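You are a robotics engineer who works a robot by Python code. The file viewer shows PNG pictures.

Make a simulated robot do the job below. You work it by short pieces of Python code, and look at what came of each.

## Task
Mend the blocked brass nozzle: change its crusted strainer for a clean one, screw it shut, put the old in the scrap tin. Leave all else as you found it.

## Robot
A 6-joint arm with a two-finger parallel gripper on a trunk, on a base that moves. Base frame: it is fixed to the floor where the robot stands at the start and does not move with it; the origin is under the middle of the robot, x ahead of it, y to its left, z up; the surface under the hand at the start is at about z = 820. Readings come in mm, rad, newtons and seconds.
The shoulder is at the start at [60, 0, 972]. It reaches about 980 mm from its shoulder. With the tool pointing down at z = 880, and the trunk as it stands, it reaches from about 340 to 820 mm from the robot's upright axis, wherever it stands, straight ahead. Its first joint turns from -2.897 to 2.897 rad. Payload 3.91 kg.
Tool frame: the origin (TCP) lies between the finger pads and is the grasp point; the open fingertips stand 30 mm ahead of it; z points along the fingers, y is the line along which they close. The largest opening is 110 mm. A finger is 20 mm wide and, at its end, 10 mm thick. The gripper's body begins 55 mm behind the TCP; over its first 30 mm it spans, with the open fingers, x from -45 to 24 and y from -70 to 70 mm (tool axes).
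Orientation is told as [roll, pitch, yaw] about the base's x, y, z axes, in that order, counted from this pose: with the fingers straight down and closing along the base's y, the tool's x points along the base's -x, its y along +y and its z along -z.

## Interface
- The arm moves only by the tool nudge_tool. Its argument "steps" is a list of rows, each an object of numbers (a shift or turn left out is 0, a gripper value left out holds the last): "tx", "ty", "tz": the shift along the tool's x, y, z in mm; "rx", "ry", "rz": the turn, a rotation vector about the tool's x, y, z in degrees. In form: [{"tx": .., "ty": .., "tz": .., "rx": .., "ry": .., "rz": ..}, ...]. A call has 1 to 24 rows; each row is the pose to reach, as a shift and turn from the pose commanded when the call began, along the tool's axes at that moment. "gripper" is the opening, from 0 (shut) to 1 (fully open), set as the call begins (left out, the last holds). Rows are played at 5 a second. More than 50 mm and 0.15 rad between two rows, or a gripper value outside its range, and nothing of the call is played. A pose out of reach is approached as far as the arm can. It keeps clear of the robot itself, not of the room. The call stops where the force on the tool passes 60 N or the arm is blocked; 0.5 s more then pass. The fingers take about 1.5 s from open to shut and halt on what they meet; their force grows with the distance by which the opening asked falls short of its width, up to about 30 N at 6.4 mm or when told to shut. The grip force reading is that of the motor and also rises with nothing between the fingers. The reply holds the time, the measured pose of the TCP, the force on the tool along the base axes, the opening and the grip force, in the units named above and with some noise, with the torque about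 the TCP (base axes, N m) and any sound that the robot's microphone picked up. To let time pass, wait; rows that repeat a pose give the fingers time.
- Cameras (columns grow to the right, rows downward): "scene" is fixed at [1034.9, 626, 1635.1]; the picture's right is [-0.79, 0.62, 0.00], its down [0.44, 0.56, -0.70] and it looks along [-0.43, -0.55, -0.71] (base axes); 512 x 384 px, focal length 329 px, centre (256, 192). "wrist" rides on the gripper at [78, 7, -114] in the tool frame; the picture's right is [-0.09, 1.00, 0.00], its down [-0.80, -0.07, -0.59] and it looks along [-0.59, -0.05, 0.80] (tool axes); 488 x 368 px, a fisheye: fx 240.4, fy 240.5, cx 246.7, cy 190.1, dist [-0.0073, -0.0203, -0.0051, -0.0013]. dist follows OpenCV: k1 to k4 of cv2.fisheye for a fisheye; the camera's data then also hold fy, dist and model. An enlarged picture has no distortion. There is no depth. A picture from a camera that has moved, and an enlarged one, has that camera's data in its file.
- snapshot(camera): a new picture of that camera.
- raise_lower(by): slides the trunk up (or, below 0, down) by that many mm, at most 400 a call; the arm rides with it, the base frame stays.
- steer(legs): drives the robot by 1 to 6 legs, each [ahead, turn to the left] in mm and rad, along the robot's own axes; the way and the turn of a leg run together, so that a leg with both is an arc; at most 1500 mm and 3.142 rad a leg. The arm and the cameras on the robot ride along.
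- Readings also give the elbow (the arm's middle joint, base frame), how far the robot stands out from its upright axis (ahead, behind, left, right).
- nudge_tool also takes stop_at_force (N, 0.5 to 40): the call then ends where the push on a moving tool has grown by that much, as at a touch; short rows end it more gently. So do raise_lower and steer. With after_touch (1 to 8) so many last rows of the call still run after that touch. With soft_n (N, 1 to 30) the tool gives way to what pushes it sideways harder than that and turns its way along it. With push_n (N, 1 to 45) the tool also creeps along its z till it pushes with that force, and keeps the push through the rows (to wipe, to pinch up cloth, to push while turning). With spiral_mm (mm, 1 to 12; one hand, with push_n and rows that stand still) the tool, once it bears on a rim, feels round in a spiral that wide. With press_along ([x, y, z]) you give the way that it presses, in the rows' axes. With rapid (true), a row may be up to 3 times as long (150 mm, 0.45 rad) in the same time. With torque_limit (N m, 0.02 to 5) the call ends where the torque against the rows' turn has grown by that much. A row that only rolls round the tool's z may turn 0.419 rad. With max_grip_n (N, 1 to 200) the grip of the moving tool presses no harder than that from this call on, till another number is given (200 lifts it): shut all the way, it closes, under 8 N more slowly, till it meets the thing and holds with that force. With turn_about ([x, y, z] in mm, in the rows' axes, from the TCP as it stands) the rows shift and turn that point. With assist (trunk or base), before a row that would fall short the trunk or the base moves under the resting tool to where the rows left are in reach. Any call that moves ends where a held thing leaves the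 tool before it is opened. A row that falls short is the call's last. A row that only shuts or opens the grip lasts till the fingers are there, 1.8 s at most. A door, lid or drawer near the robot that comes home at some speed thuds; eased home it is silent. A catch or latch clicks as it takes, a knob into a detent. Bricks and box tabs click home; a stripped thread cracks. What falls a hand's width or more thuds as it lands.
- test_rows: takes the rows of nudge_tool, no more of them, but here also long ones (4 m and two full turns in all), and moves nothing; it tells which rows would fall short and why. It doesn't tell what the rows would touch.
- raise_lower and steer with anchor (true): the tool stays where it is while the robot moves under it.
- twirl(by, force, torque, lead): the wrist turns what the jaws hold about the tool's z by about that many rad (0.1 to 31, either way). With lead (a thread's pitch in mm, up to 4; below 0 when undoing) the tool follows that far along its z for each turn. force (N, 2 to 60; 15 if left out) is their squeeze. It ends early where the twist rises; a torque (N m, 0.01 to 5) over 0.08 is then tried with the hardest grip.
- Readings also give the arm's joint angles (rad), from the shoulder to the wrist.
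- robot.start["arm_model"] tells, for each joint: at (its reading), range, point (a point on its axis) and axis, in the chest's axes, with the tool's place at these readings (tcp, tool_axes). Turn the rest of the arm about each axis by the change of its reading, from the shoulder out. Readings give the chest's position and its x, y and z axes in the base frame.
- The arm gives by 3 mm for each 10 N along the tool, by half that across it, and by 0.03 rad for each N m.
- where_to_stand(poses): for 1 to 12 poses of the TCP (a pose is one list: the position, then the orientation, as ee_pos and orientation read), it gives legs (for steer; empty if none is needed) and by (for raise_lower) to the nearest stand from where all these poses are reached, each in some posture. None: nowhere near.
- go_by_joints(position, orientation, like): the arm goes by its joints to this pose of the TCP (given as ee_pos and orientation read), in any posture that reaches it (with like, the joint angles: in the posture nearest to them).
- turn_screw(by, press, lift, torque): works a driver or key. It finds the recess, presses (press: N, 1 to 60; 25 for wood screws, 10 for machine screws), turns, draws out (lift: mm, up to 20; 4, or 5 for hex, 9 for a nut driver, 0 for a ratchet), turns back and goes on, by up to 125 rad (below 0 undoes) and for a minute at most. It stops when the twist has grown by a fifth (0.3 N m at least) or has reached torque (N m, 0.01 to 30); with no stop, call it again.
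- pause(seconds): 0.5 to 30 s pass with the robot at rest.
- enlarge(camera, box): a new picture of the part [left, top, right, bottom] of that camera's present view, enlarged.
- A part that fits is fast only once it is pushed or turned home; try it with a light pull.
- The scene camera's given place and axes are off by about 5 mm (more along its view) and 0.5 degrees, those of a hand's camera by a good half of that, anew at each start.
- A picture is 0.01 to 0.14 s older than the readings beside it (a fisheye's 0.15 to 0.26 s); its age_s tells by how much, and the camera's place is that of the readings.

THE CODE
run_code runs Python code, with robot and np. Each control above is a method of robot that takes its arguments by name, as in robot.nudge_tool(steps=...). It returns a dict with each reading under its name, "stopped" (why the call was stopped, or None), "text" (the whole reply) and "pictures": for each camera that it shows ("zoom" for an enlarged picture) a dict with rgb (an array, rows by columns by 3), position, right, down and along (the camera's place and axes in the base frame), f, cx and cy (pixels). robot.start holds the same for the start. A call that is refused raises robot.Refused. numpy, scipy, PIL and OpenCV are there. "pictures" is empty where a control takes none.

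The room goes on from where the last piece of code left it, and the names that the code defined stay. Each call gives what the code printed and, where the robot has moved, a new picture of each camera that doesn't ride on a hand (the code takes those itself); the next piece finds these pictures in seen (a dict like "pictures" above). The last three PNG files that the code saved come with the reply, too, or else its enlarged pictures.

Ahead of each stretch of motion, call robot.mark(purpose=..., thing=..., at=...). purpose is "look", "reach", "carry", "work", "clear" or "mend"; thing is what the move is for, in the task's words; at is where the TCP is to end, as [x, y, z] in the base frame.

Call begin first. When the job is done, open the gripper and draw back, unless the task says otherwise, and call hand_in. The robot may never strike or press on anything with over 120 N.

Request:
begin()

```text
The code runs in /workdir/runs/start0.
time_s: 0.0
ee_pos: [275.6, -360.4, 1107.1]
orientation: [0.002, -0.001, 0.001]
force: [0.0, -0.3, 1.3]
wrist_torque: [0.02, 0.01, -0.01]
width: 110.3
grip_force: 0.1
joint angles: [1.031, 0.038, 0.0, 1.791, 0.0, 1.312, -1.031]
elbow: [87.9, -46.5, 1370.1]
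trunk travel left (down, up): [-397.0, 213.0]
robot x, y, heading: [-0.1, -0.7, -0.001]
stands out: [329.0, 260.0, 263.0, 431.0]
chest position: [-0.9, -0.2, 972.2]
chest axes: [[1.0, 0.0001, 0.0], [-0.0001, 1.0, 0.0], [0.0, 0.0, 1.0]]
at 0 s; pictures: scene
```

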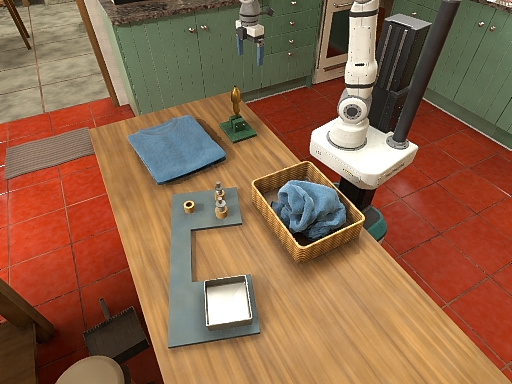

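```python
from PIL import Image
print(robot.start.keys())
print({k:v for k,v in robot.start.items() if k not in('pictures',)})
z=robot.enlarge(camera='scene',box=[170,170,255,234])
Image.fromarray(z['pictures']['zoom']['rgb']).save('a.png')
print({k:v for k,v in z['pictures']['zoom'].items() if k!='rgb'})
z2=robot.enlarge(camera='scene',box=[195,80,280,144])
Image.fromarray(z2['pictures']['zoom']['rgb']).save('b.png')
w=robot.snapshot(camera='wrist')
Image.fromarray(w['pictures']['wrist']['rgb']).save('c.png')
print({k:v for k,v in w['pictures']['wrist'].items() if k!='rgb'})
```

```text
dict_keys(['stopped', 'text', 'time_s', 'ee_pos', 'orientation', 'force', 'wrist_torque', 'width', 'grip_force', 'joint angles', 'elbow', 'trunk travel left (down, up)', 'robot x, y, heading', 'stands out', 'chest position', 'chest axes', 'pictures', 'arm_model'])
{'stopped': None, 'text': 'time_s: 0.0\nee_pos: [275.6, -360.4, 1107.1]\norientation: [0.002, -0.001, 0.001]\nforce: [0.0, -0.3, 1.3]\nwrist_torque: [0.02, 0.01, -0.01]\nwidth: 110.3\ngrip_force: 0.1\njoint angles: [1.031, 0.038, 0.0, 1.791, 0.0, 1.312, -1.031]\nelbow: [87.9, -46.5, 1370.1]\ntrunk travel left (down, up): [-397.0, 213.0]\nrobot x, y, heading: [-0.1, -0.7, -0.001]\nstands out: [329.0, 260.0, 263.0, 431.0]\nchest position: [-0.9, -0.2, 972.2]\nchest axes: [[1.0, 0.0001, 0.0], [-0.0001, 1.0, 0.0], [0.0, 0.0, 1.0]]', 'time_s': 0.0, 'ee_pos': [275.6, -360.4, 1107.1], 'orientation': [0.002, -0.001, 0.001], 'force': [0.0, -0.3, 1.3], 'wrist_torque': [0.02, 0.01, -0.01], 'width': 110.3, 'grip_force': 0.1, 'joint angles': [1.031, 0.038, 0.0, 1.791, 0.0, 1.312, -1.031], 'elbow': [87.9, -46.5, 1370.1], 'trunk travel left (down, up)': [-397.0, 213.0], 'robot x, y, heading': [-0.1, -0.7, -0.001], 'stands out': [329.0, 260.0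, 263.0, 431.0], 'chest position': [-0.9, -0.2, 972.2], 'chest axes': [[1.0, 0.0001, 0.0], [-0.0001, 1.0, 0.0], [0.0, 0.0, 1.0]], 'arm_model': {'at': [1.03184, 0.03787, 0.0, 1.79088, 0.0, 1.31266, -1.03184], 'range': [[-2.86234, 2.86234], [-1.46608, 2.05949], [0.0, 0.0], [0.03491, 2.56563], [-2.86234, 2.86234], [-2.00713, 2.00713], [-3.00197, 3.00197]], 'point': [[60.0, 0.0, -159.8], [60.0, 0.0, 0.2], [62.3, -3.9, 120.1], [87.1, -45.4, 398.4], [150.8, -152.0, 404.8], [275.7, -360.8, 340.6], [275.7, -360.8, 270.6]], 'axis': [[0.0, 0.0, -1.0], [0.8583, 0.5132, 0.0], [0.0, 0.0, 0.0], [0.8583, 0.5132, 0.0], [0.4962, -0.8299, -0.2552], [0.8583, 0.5132, -0.0001], [0.0, -0.0001, -1.0]], 'slides': [False, False, False, False, False, False, False], 'tcp': [275.7, -360.8, 135.6], 'tool_axes': [[-1.0, 0.0001, 0.0], [0.0001, 1.0, -0.0001], [0.0, -0.0001, -1.0]]}}
{'position': array([1034.9,  626. , 1635.1]), 'right': array([-0.7873,  0.6165,  0.    ]), 'down': array([ 0.4404,  0.5624, -0.6998]), 'along': array([-0.4314, -0.551 , -0.7143]), 'f': 1972.0, 'cx': 517.0, 'cy': 132.0, 'age_s': 0.036}
{'position': array([ 198.8, -353.8, 1222.1]), 'right': array([ 8.850e-02,  9.961e-01, -6.000e-04]), 'down': array([ 0.8018, -0.0709,  0.5934]), 'along': array([ 0.591 , -0.053 , -0.8049]), 'f': 240.4, 'cx': 246.7, 'cy': 190.1, 'fy': 240.5, 'dist': array([-0.0073, -0.0203, -0.0051, -0.0013]), 'model': 'fisheye', 'age_s': 0.22}
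at 0 s; pictures: a.png, b.png, c.png
```

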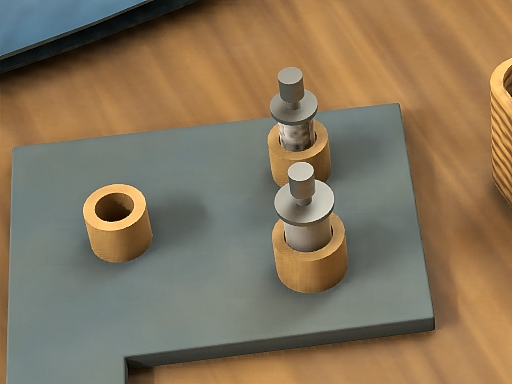

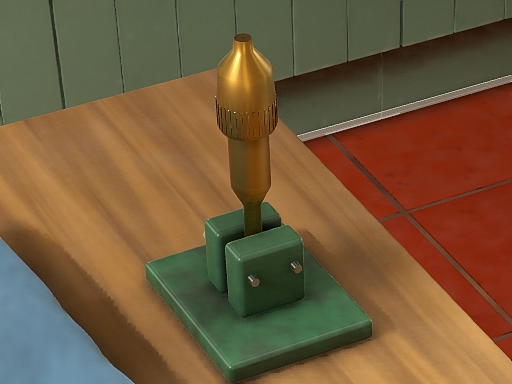

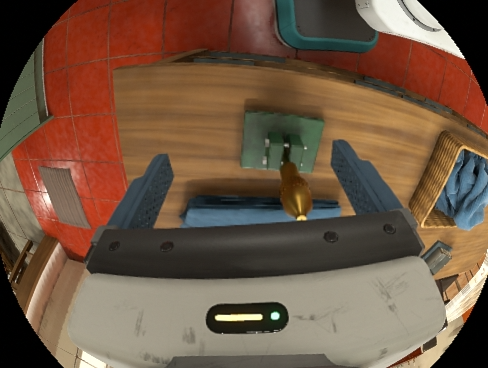

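```python
import cv2
def zoom(cam,box,name,scale=2):
    z=robot.enlarge(camera=cam,box=box)['pictures']['zoom']
    im=Image.fromarray(z['rgb'])
    im.resize((im.width*scale,im.height*scale),Image.BICUBIC).save(name)
    return z
zs1=zoom('scene',[190,177,250,222],'a.png')
zs2=zoom('scene',[200,82,276,139],'b.png')
zw1=zoom('wrist',[215,105,375,225],'c.png')
for z in (zs1,zs2,zw1): print({k:v for k,v in z.items() if k!='rgb'}, z['rgb'].shape)
```

```text
{'position': array([1034.9,  626. , 1635.1]), 'right': array([-0.7873,  0.6165,  0.    ]), 'down': array([ 0.4404,  0.5624, -0.6998]), 'along': array([-0.4314, -0.551 , -0.7143]), 'f': 2804.6, 'cx': 563.2, 'cy': 128.0, 'age_s': 0.036} (384, 512, 3)
{'position': array([1034.9,  626. , 1635.1]), 'right': array([-0.7873,  0.6165,  0.    ]), 'down': array([ 0.4404,  0.5624, -0.6998]), 'along': array([-0.4314, -0.551 , -0.7143]), 'f': 2214.1, 'cx': 377.3, 'cy': 741.1, 'age_s': 0.036} (384, 512, 3)
{'position': array([ 198.8, -353.8, 1222.1]), 'right': array([ 8.850e-02,  9.961e-01, -6.000e-04]), 'down': array([ 0.8018, -0.0709,  0.5934]), 'along': array([ 0.591 , -0.053 , -0.8049]), 'f': 637.2, 'cx': 88.3, 'cy': 324.2, 'age_s': 0.22} (488, 488, 3)
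at 0 s; pictures: a.png, b.png, c.png
```

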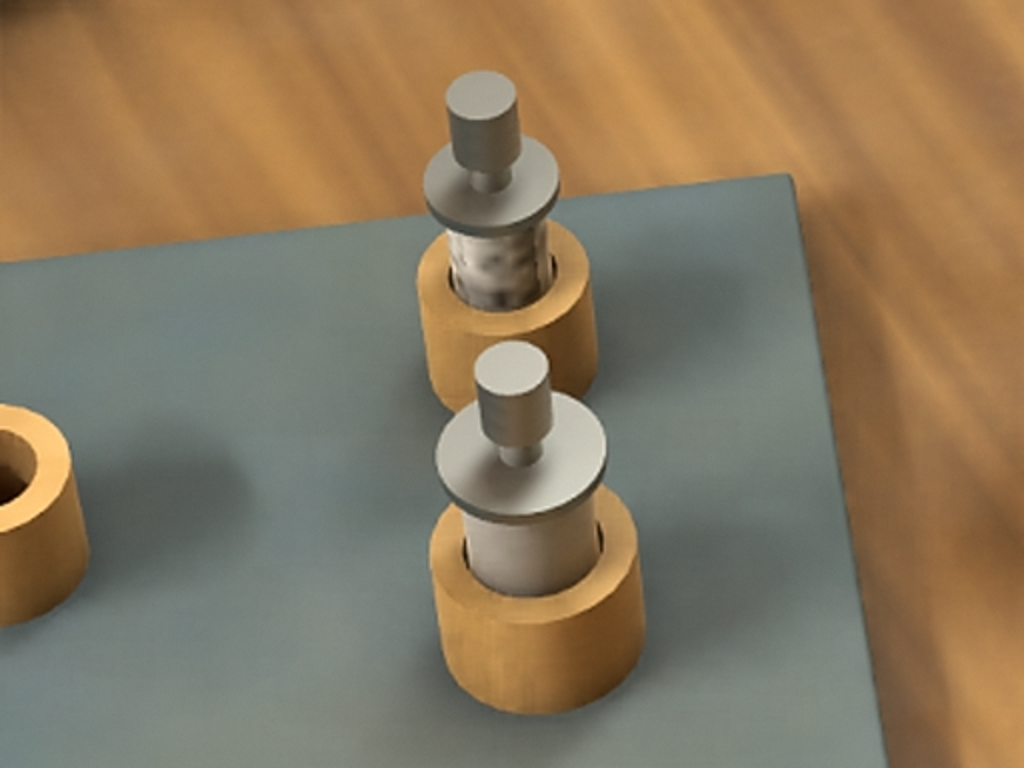

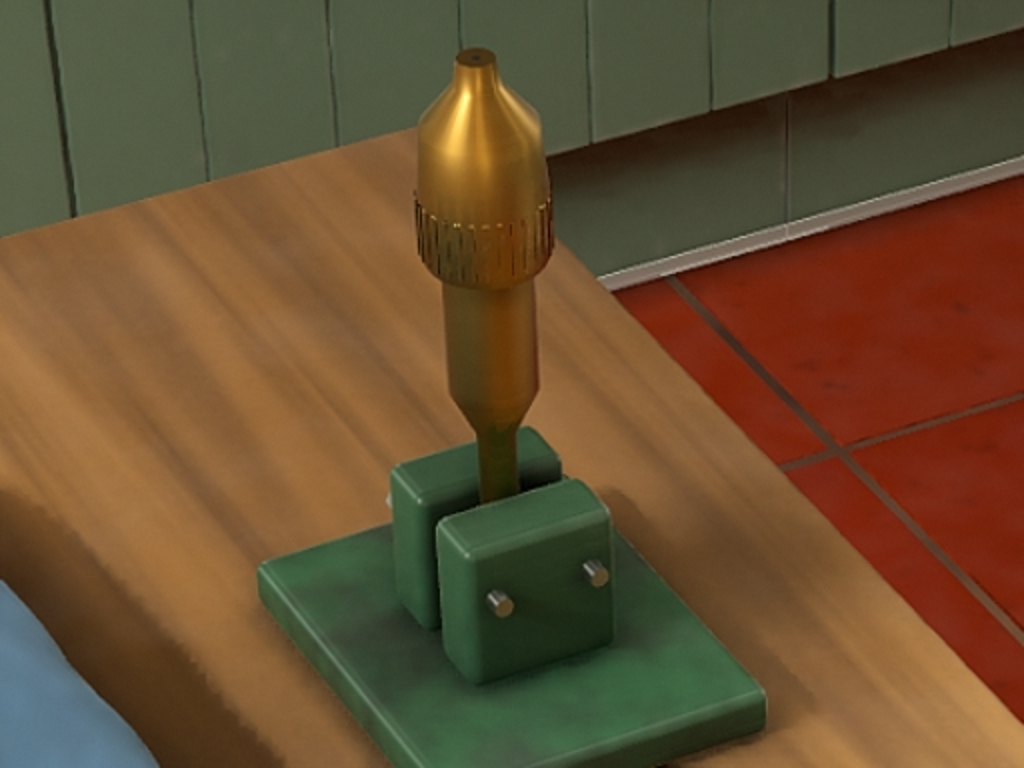

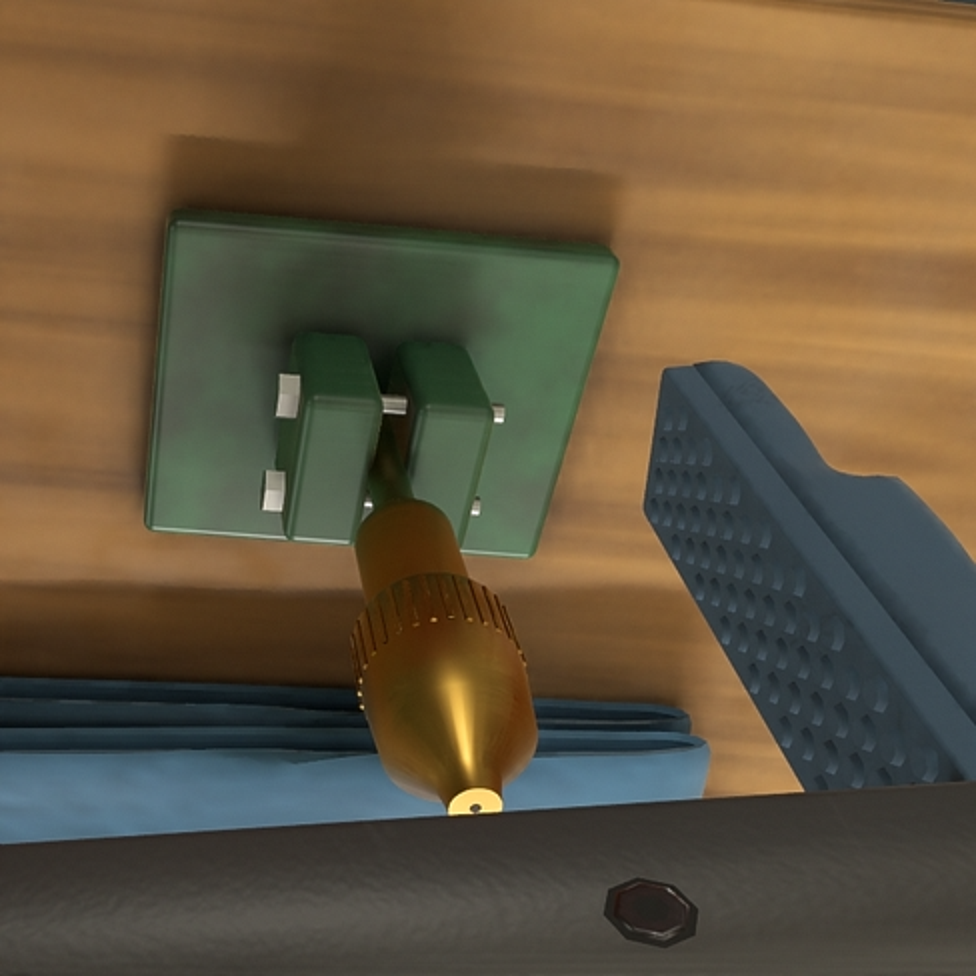

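```python
def ray(p,u,v):
    if p.get('model')=='fisheye':
        K=np.array([[p['f'],0,p['cx']],[0,p['fy'],p['cy']],[0,0,1]])
        x,y=cv2.fisheye.undistortPoints(np.array([[[u,v]]],float),K,np.array(p['dist'],float))[0,0]
    else:
        x,y=(u-p['cx'])/p['f'],(v-p['cy'])/p['f']
    d=np.array(p['along'])+x*np.array(p['right'])+y*np.array(p['down'])
    return np.array(p['position'],float),d/np.linalg.norm(d)
def tri(*rs):
    A=np.zeros((3,3));b=np.zeros(3)
    for o,d in rs:
        M=np.eye(3)-np.outer(d,d);A+=M;b+=M@o
    x=np.linalg.solve(A,b)
    return x,[float(np.linalg.norm(np.cross(x-o,d))) for o,d in rs]
def onz(p,u,v,z):
    o,d=ray(p,u,v);return o+d*(z-o[2])/d[2]
def proj(p,X):
    q=np.array(X,float)-p['position'];zz=q@p['along']
    return np.array([p['cx']+p['f']*(q@p['right'])/zz,p['cy']+p['f']*(q@p['down'])/zz])
np.set_printoptions(precision=2,suppress=True)
print('tip',tri(ray(zs2,476/2,57/2),ray(zw1,475/2,807/2)))
print('base corner',tri(ray(zs2,764/2,693/2),ray(zw1,614/2,256/2)))
print('base corner2',tri(ray(zs2,261/2,568/2),ray(zw1,148/2,527/2)))
print('bolt',tri(ray(zs2,600/2,577/2),ray(zw1,505/2,413/2)))
print('bolt',tri(ray(zs2,505/2,607/2),ray(zw1,481/2,507/2)))
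za=zoom('scene',[150,220,310,360],'a.png')
zb=zoom('scene',[240,150,380,270],'b.png')
zc=zoom('scene',[110,100,250,200],'c.png')
```

```text
tip (array([ 389.51, -313.45, 1033.2 ]), [6.802083296846309, 6.802083296846607])
base corner (array([ 346.09, -239.35,  846.01]), [6.062613587920629, 6.062613587920572])
base corner2 (array([ 429.44, -388.44,  843.58]), [6.311818515461768, 6.311818515461616])
bolt (array([ 378.38, -276.83,  879.89]), [6.584727729565285, 6.5847277295652304])
bolt (array([ 409.99, -281.92,  879.47]), [6.366490453259748, 6.366490453259789])
at 0 s; pictures: a.png, b.png, c.png
```

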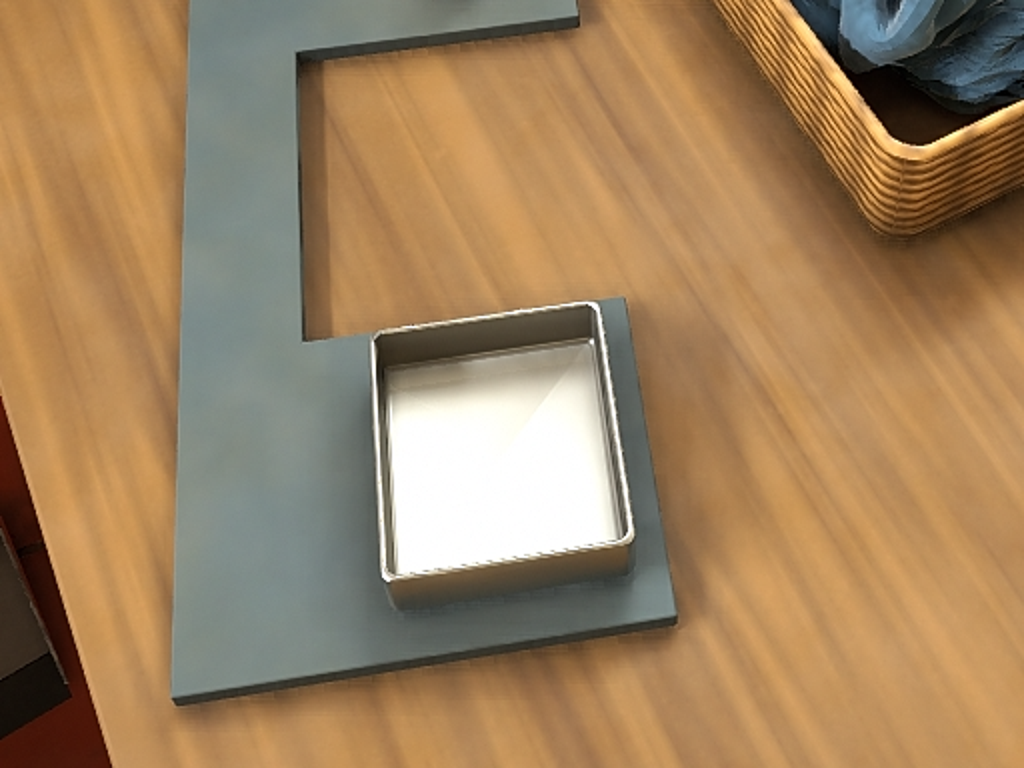

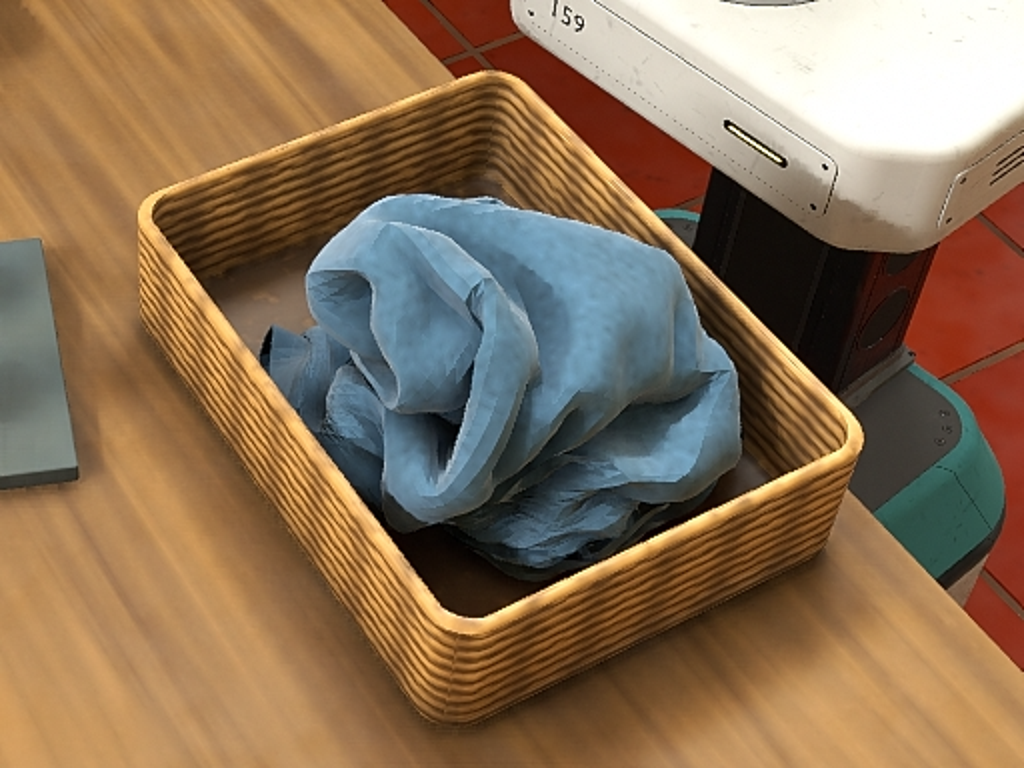

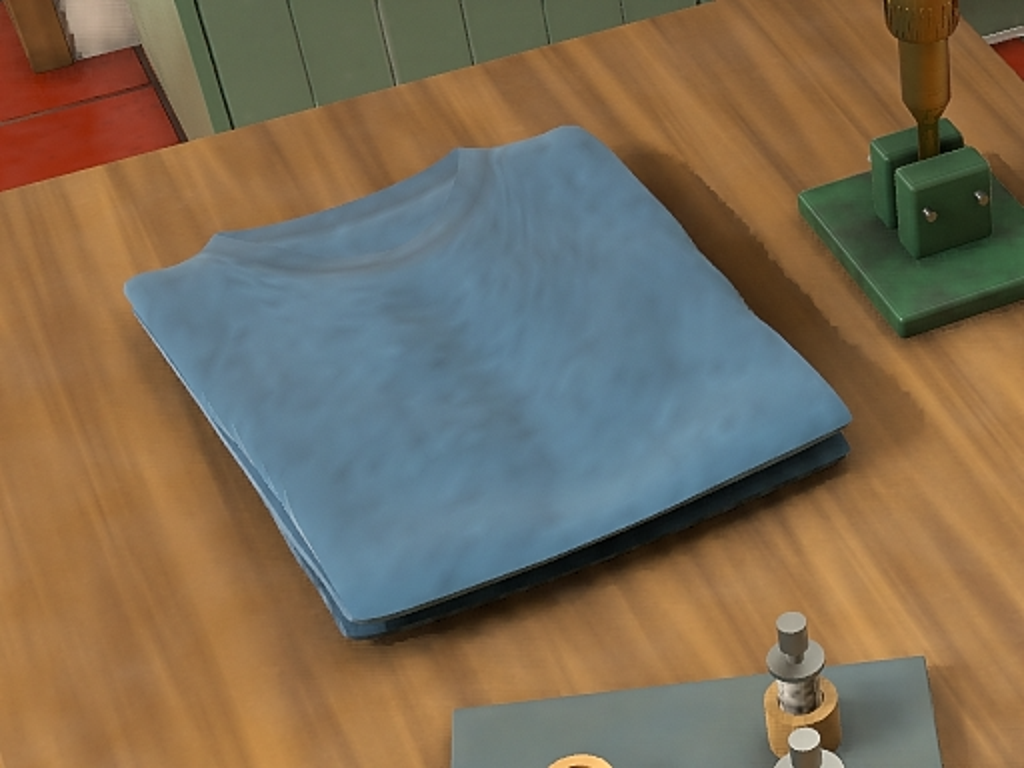

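```python
zf1=zoom('wrist',[100,135,200,235],'a.png')
zf2=zoom('wrist',[310,125,410,225],'b.png')
zg0=zoom('scene',[205,5,297,74],'c.png')
for z in (zf1,zf2,zg0): print({k:v for k,v in z.items() if k!='rgb'}, z['rgb'].shape)
from scipy.spatial.transform import Rotation as Rot
R0=np.diag([-1.,1,-1])
def Rof(o): return Rot.from_euler('xyz',o).as_matrix()@R0
st=robot.start
P=np.array(st['ee_pos']);R=Rof(st['orientation'])
for y in(-55,55):
  for x in(-10,10):
    X=P+R@np.array([x,y,30]);print(x,y,2*proj(zf1 if y<0 else zf2,X),2*proj(zg0,X))
```

```text
{'position': array([ 198.8, -353.8, 1222.1]), 'right': array([ 0.09,  1.  , -0.  ]), 'down': array([ 0.8 , -0.07,  0.59]), 'along': array([ 0.59, -0.05, -0.8 ]), 'f': 929.8, 'cx': 670.9, 'cy': 268.0, 'age_s': 0.22} (488, 488, 3)
{'position': array([ 198.8, -353.8, 1222.1]), 'right': array([ 0.09,  1.  , -0.  ]), 'down': array([ 0.8 , -0.07,  0.59]), 'along': array([ 0.59, -0.05, -0.8 ]), 'f': 846.1, 'cx': -228.9, 'cy': 312.1, 'age_s': 0.22} (488, 488, 3)
{'position': array([1034.9,  626. , 1635.1]), 'right': array([-0.79,  0.62,  0.  ]), 'down': array([ 0.44,  0.56, -0.7 ]), 'along': array([-0.43, -0.55, -0.71]), 'f': 1829.1, 'cx': 283.8, 'cy': 1040.7, 'age_s': 0.036} (384, 512, 3)
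-10 -55 [761.21 404.99] [420.43 598.96]
10 -55 [697.42 208.33] [465.54 584.1 ]
-10 55 [115.86 421.21] [614.34 708.73]
10 55 [140.24 228.74] [660.3  692.38]
at 0 s; pictures: a.png, b.png, c.png
```

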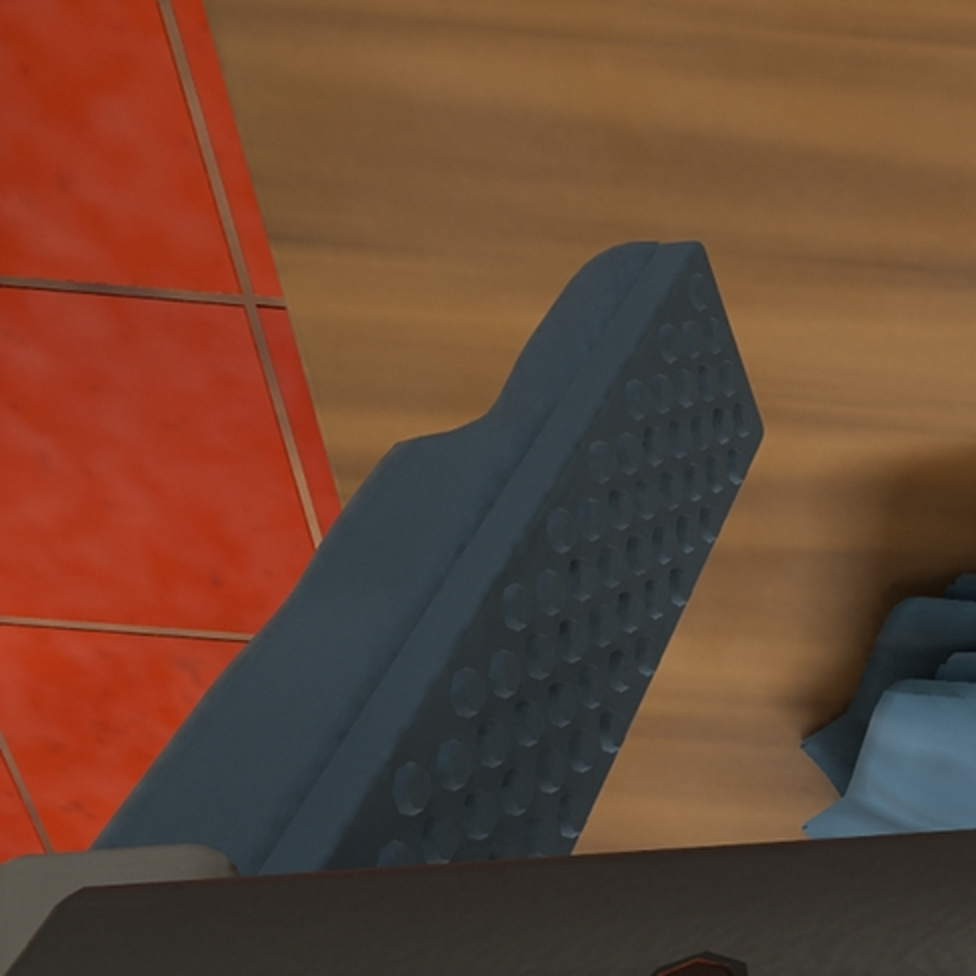

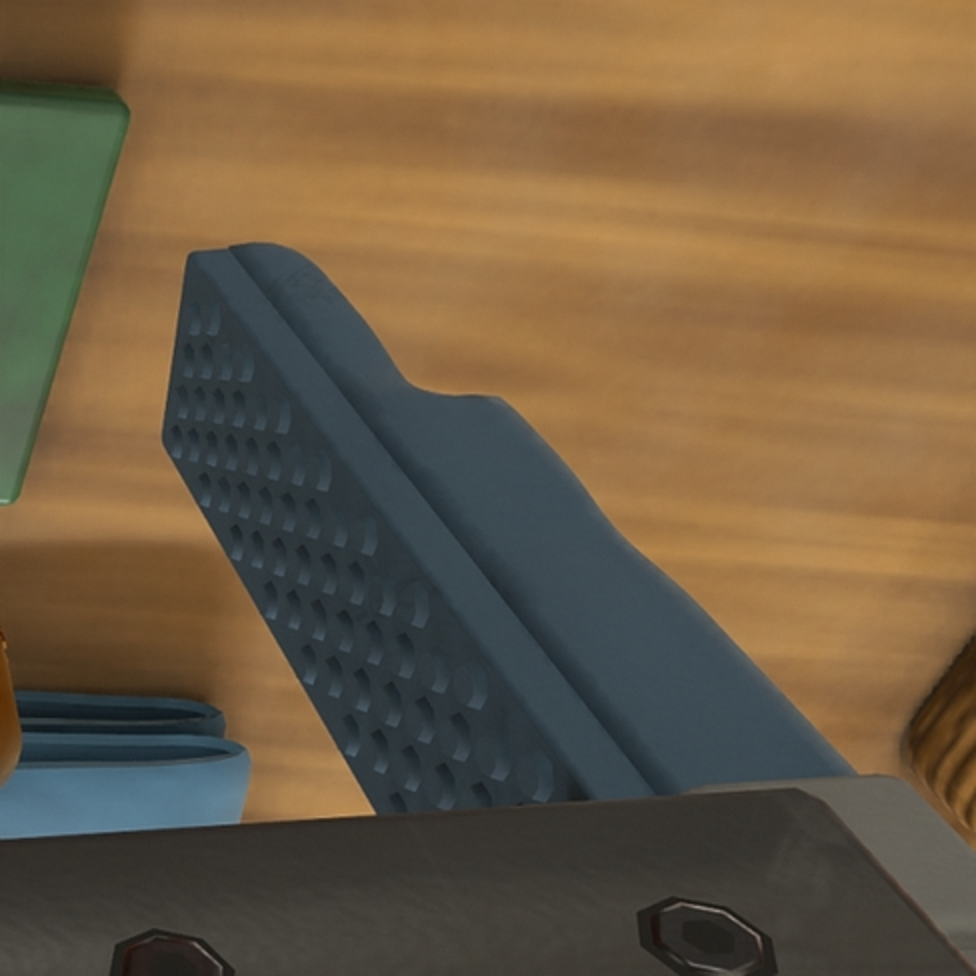

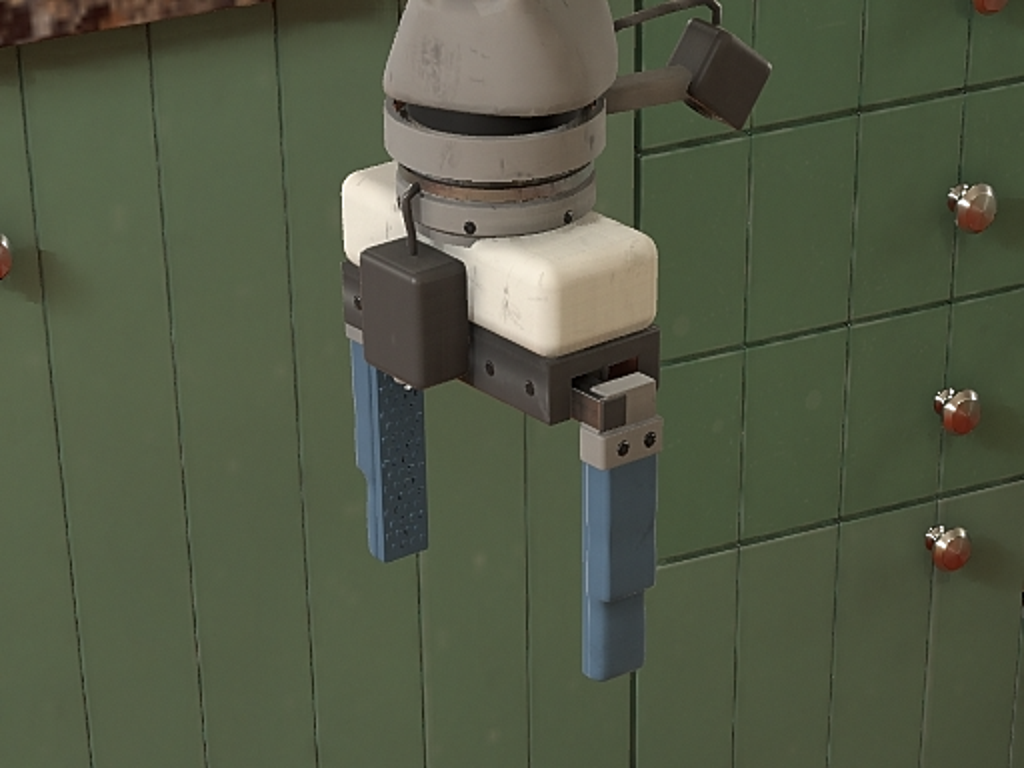

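```python
from scipy.optimize import least_squares
def meta(p): return {k:v for k,v in p.items() if k!='rgb'}
def camR(p):
    M=np.column_stack([p['right'],p['down'],p['along']]);U,_,V=np.linalg.svd(M);return U@V
def isscene(p): return abs(p['position'][2]-1635.1)<.2 and abs(p['position'][0]-1034.9)<.2
CAL={'w':np.zeros(6),'s':np.zeros(6)}
def fix(p,cal=None):
    cal=cal or CAL;c=cal['s' if isscene(p) else 'w'];Rc=camR(p)
    q=dict(p);q['position']=np.array(p['position'])+Rc@c[:3]
    Rn=Rc@Rot.from_rotvec(np.radians(c[3:])).as_matrix()
    q['right'],q['down'],q['along']=Rn.T;return q
OBS=[] # (name, pic, u, v, sigma)   u,v in 2x picture
KNOWN={}
P0=np.array([276.0,-360.7,1107.6]);Rs=Rof([0,0,0])
for nm,(x,y),zz,uv in [('fa',(-10,-55),zf1,(764,433)),('fb',(10,-55),zf1,(701,241)),('fc',(-10,55),zf2,(162,441)),('fd',(10,55),zf2,(189,252))]:
    KNOWN[nm]=(P0+Rs@np.array([x,y,30]),np.array([.4,.3,.5]));OBS.append((nm,meta(zz),*uv,2))
OBS+=[('fa',meta(zg0),385,562,1.5),('fb',meta(zg0),428,548,1.5)]
for nm,a,b,s in [('tip',(476,57),(475,807),1.5),('vc1',(764,693),(614,256),4),('vc2',(261,568),(148,527),4),('b1',(600,577),(505,413),2),('b2',(505,607),(481,507),2)]:
    OBS+=[(nm,meta(zs2),*a,s),(nm,meta(zw1),*b,s)]
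def BA(verbose=True):
    global PTS,COV
    names=sorted({o[0] for o in OBS})
    x0=[CAL['w'],CAL['s']]
    for n in names:
        if n in KNOWN: x0.append(KNOWN[n][0])
        else: x0.append(tri(*[ray(fix(o[1]),o[2]/2,o[3]/2) for o in OBS if o[0]==n])[0])
    def res(x):
        cal={'w':x[:6],'s':x[6:12]};pts=dict(zip(names,x[12:].reshape(-1,3)))
        r=[x[:6]/np.array([2.5,2.5,4,.3,.3,.3]),x[6:12]/np.array([5,5,8,.5,.5,.5])]
        cache={}
        for n,p,u,v,s in OBS:
            r.append((2*proj(fix(p,cal),pts[n])-[u,v])/s)
        for n in KNOWN:
            if n in pts: r.append((pts[n]-KNOWN[n][0])/KNOWN[n][1])
        return np.concatenate(r)
    s=least_squares(res,np.concatenate(x0))
    CAL['w'],CAL['s']=s.x[:6],s.x[6:12];PTS=dict(zip(names,s.x[12:].reshape(-1,3)))
    sd=np.sqrt(np.diag(np.linalg.inv(s.jac.T@s.jac)))
    if verbose:
        print('cost',s.cost,'n',len(s.fun)-len(s.x));print('w',CAL['w'],sd[:6]);print('s',CAL['s'],sd[6:12])
        for i,n in enumerate(names): print(n,PTS[n],sd[12+3*i:15+3*i],[np.round(2*proj(fix(o[1]),PTS[n])-o[2:4],1).tolist() for o in OBS if o[0]==n])
BA()
f=fix(zs1)
for z in (820,830):
    print(z,'near cup base',onz(f,543/2,638/2,z),'far cup base',onz(f,513/2,365/2,z))
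    print('tin',onz(fix(za),505/2,470/2,z))
print('vice foot',onz(fix(zs2),766/2,724/2,820))
```

```text
cost 5.626463095707723 n 17
w [-2.47 -2.1   5.64  0.15 -0.04  0.05] [0.84 0.76 0.55 0.27 0.26 0.17]
s [ 0.64  1.    1.45 -0.41  0.28  0.54] [4.3  4.59 7.57 0.2  0.2  0.25]
b1 [ 376.12 -274.45  869.03] [1.32 1.16 1.61] [[0.4, 0.1], [-0.3, 0.3]]
b2 [ 407.61 -279.86  869.18] [1.4  1.22 1.62] [[-0.2, -0.0], [0.1, -0.1]]
fa [ 285.7  -415.77 1077.62] [0.3  0.24 0.4 ] [[0.2, 0.6], [-0.0, 0.7]]
fb [ 266.46 -415.73 1077.75] [0.29 0.25 0.41] [[-0.0, -0.8], [0.6, -0.4]]
fc [ 285.64 -305.56 1077.4 ] [0.32 0.25 0.43] [[-0.5, 0.9]]
fd [ 266.22 -305.7  1077.76] [0.31 0.25 0.45] [[-0.0, -0.5]]
tip [ 385.73 -311.75 1024.69] [0.82 0.59 0.76] [[-0.4, -0.2], [0.2, -0.3]]
vc1 [ 344.18 -236.32  833.88] [1.65 1.55 2.17] [[-0.3, -0.0], [0.2, -0.2]]
vc2 [ 426.   -386.74  834.11] [1.74 1.77 2.25] [[-0.9, -0.4], [0.7, -0.9]]
820 near cup base [694.45  20.47 820.  ] far cup base [659.04 -41.5  820.  ]
tin [855.07 285.45 820.  ]
830 near cup base [698.63  27.92 830.  ] far cup base [663.65 -33.29 830.  ]
tin [857.28 289.64 830.  ]
vice foot [ 341.63 -238.43  820.  ]
at 0 s; pictures: none, as the robot has not moved
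```

```python
from PIL import ImageDraw
def overlay(p,circs,name,scale=2,pts=()):
    im=Image.fromarray(p['rgb']);im=im.resize((im.width*scale,im.height*scale),Image.BICUBIC);d=ImageDraw.Draw(im);q=fix(p)
    for (x,y,z,r) in circs:
        for t in np.linspace(0,2*np.pi,48,endpoint=False):
            u=scale*proj(q,[x+r*np.cos(t),y+r*np.sin(t),z]);d.ellipse([u[0]-1,u[1]-1,u[0]+.5,u[1]+.5],fill=(0,255,255))
    for X in pts:
        u=scale*proj(q,X);d.ellipse([u[0]-3,u[1]-3,u[0]+3,u[1]+3],outline=(255,0,0))
    im.save(name)
nx,ny=385.7,-311.8
cs=[(nx,ny,1024.7,6),(nx,ny,1002,19),(nx,ny,975,20),(nx,ny,958,20),(nx,ny,912,14)]
overlay(zs2,cs,'a.png');overlay(zw1,cs,'b.png')
cs2=[(698.6,27.9,830,19.5),(698.6,27.9,855,19.5),(698.6,27.9,880,15),(698.6,27.9,901,6.5),(663.6,-33.3,830,17),(663.6,-33.3,855,17),(663.6,-33.3,880,12.5),(663.6,-33.3,901,6.5)]
overlay(zs1,cs2,'c.png')
print(robot.where_to_stand(poses=[[386,-312,990,0,0,0],[699,28,915,0,0,0],[857,290,920,0,-0.5,0.35]]))
```

```text
{'stopped': None, 'text': 'legs: [[0.0, 1.25], [237.2, 0.0], [0.0, -1.511]]\nby: 100.0', 'legs': [[0.0, 1.25], [237.2, 0.0], [0.0, -1.511]], 'by': 100.0, 'pictures': {}}
at 0 s; pictures: scene, a.png, b.png, c.png
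```

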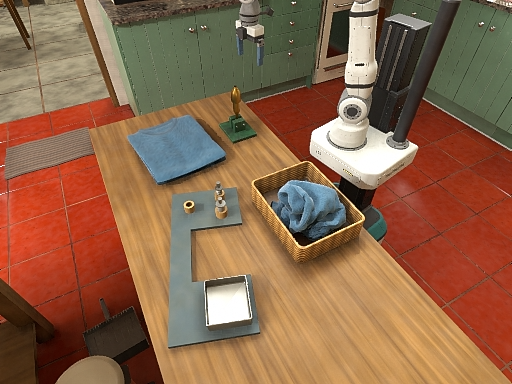

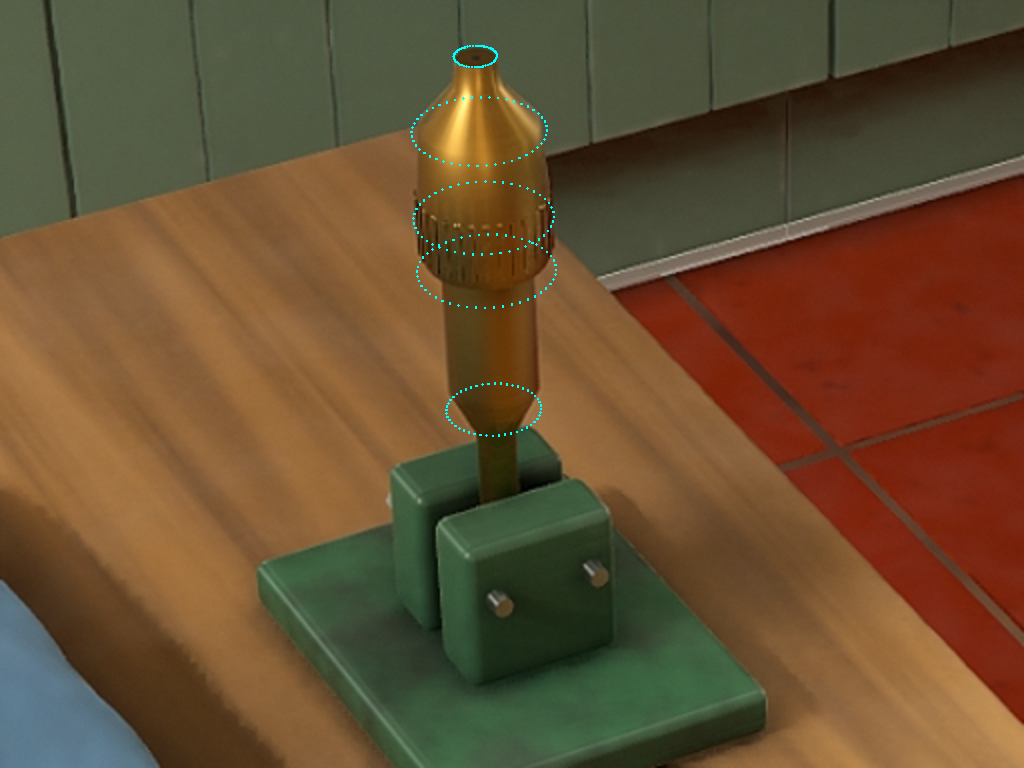

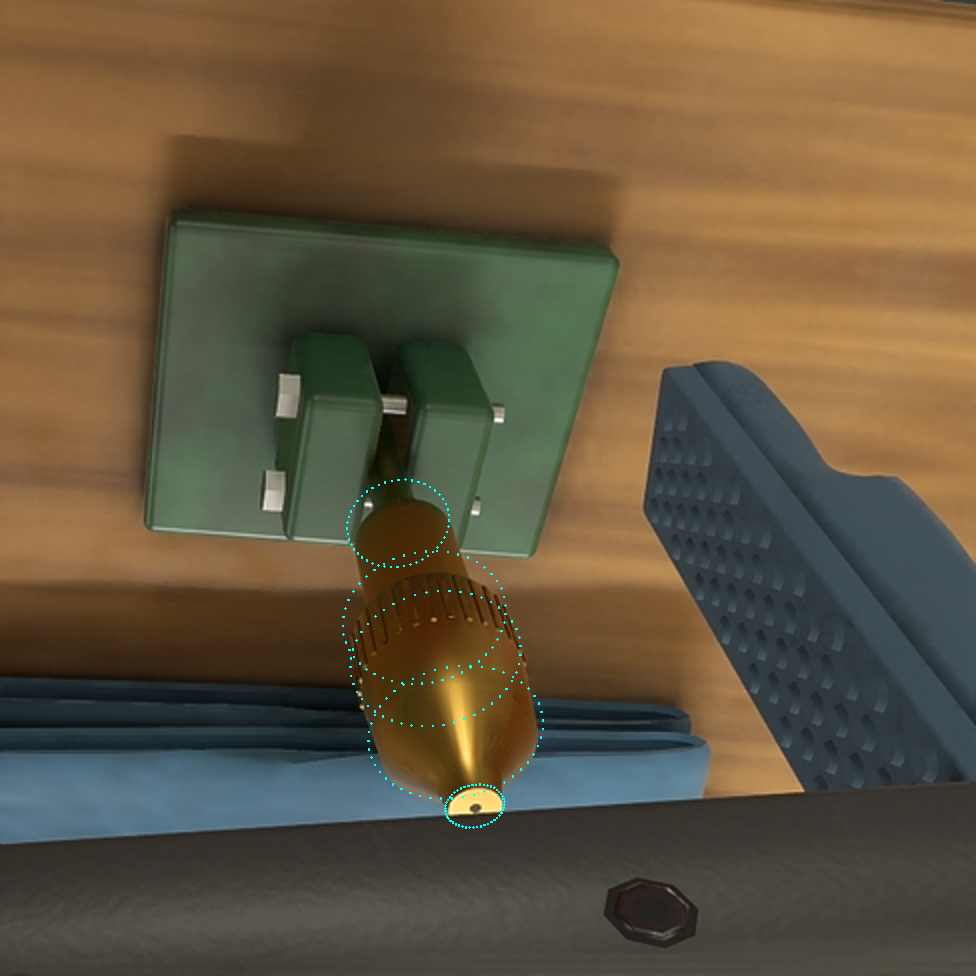

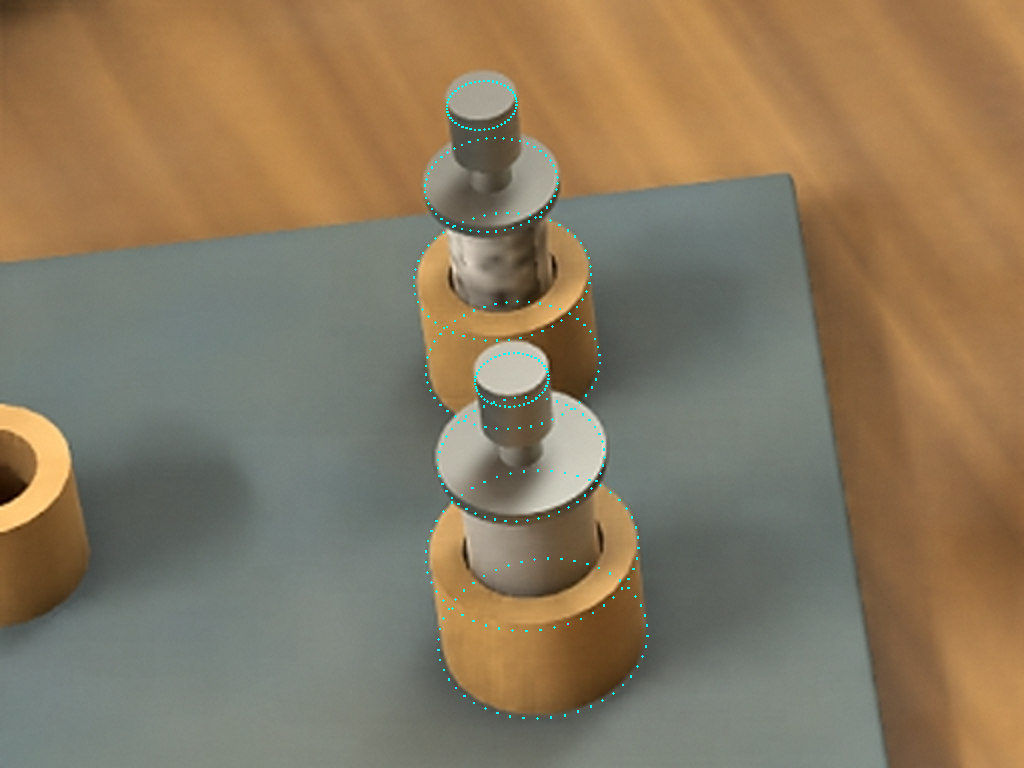

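```python
LAST=dict(robot.start)
CMD=[P0.copy(),Rof([0,0,0])]
def show(r):
    global LAST
    LAST=r
    print({k:r[k] for k in ('stopped','time_s','ee_pos','orientation','force','wrist_torque','width','grip_force','joint angles','chest position') if k in r})
    ex=[l for l in r['text'].split('\n') if l.split(':')[0] not in ('time_s','ee_pos','orientation','force','wrist_torque','width','grip_force','joint angles','elbow','trunk travel left (down, up)','robot x, y, heading','stands out','chest position','chest axes')]
    if ex: print('  >>',ex)
    return r
def sync():
    CMD[0]=np.array(LAST['ee_pos'],float);CMD[1]=Rof(LAST['orientation'])
def row(P,R):
    t=CMD[1].T@(np.array(P)-CMD[0]);rv=np.degrees(Rot.from_matrix(CMD[1].T@R).as_rotvec())
    return dict(zip(('tx','ty','tz','rx','ry','rz'),[float(v) for v in (*t,*rv)]))
def plan(way,ori=None,step=30,n=None,blend=40,rot_span=(0,1)):
    pts=[CMD[0]]+[np.array(w,float) for w in way]
    dense=[pts[0]]
    for i in range(1,len(pts)-1):
        a,b,c=pts[i-1],pts[i],pts[i+1]
        la,lc=np.linalg.norm(a-b),np.linalg.norm(c-b)
        p=b+(a-b)/la*min(blend,la*.5);q=b+(c-b)/lc*min(blend,lc*.5)
        for t in np.linspace(0,1,15): dense.append((1-t)**2*p+2*t*(1-t)*b+t*t*q)
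    dense.append(pts[-1]);dense=np.array(dense)
    s=np.r_[0,np.cumsum(np.linalg.norm(np.diff(dense,axis=0),axis=1))]
    R1=CMD[1] if ori is None else (ori if np.shape(ori)==(3,3) else Rof(ori))
    rv=Rot.from_matrix(CMD[1].T@R1).as_rotvec()
    if n is None: n=int(min(24,max(2,np.ceil(s[-1]/step)+1,np.ceil(np.linalg.norm(rv)/(rot_span[1]-rot_span[0])/.1))))
    v=np.minimum(1,np.minimum(np.arange(n)+1,n-np.arange(n))/3.);u=np.cumsum(v)/v.sum()
    poses=[]
    for k in u:
        kk=np.clip((k-rot_span[0])/(rot_span[1]-rot_span[0]),0,1)
        poses.append((np.array([np.interp(k*s[-1],s,dense[:,j]) for j in range(3)]),CMD[1]@Rot.from_rotvec(rv*kk).as_matrix()))
    return poses
def play(poses,**kw):
    r=show(robot.nudge_tool(steps=[row(*p) for p in poses],**kw))
    if r['stopped']: sync()
    else: CMD[0],CMD[1]=poses[-1]
    return r
def go(way,ori=None,step=30,n=None,blend=40,rot_span=(0,1),**kw):
    return play(plan(way,ori,step,n,blend,rot_span),**kw)
def snap(name,cam='wrist',scale=2):
    r=robot.snapshot(camera=cam);p=r['pictures'][cam]
    im=Image.fromarray(p['rgb']);im.resize((im.width*scale,im.height*scale),Image.BICUBIC).save(name);return p
YAW=np.radians(-35)
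robot.mark(purpose='reach',thing='cap of the brass nozzle',at=[nx,ny,998])
go([[nx-15,ny-7,1095],[nx,ny,1062]],[0,0,YAW],gripper=0.55)
zw2=zoom('wrist',[170,100,330,230],'a.png')
zs3=zoom('scene',[194,48,286,117],'b.png')
print(meta(zw2));print(robot.snapshot(camera='wrist')['text'])
print(2*proj(fix(zw2),PTS['tip']),2*proj(fix(zs3),PTS['tip']))
```

```text
{'stopped': None, 'time_s': 1.9, 'ee_pos': [383.8, -311.0, 1061.3], 'orientation': [0.0, 0.001, -0.611], 'force': [-0.6, 1.0, 0.0], 'wrist_torque': [-0.02, 0.0, -0.01], 'width': 60.3, 'grip_force': 0.1, 'joint angles': [0.764, 0.136, 0.0, 1.801, -0.002, 1.208, -0.154], 'chest position': [-0.8, -0.3, 972.2]}
  >> ["joints allow a turn about the tool's z of: [3.142, -2.793]"]
{'position': array([ 325. , -260.8, 1175.1]), 'right': array([ 0.64,  0.77, -0.  ]), 'down': array([ 0.62, -0.52,  0.59]), 'along': array([ 0.45, -0.38, -0.81]), 'f': 668.2, 'cx': 232.9, 'cy': 323.2, 'age_s': 0.219}
taken
[491.29 459.51] [459.51 425.27]
at 2 s; pictures: scene, a.png, b.png
```

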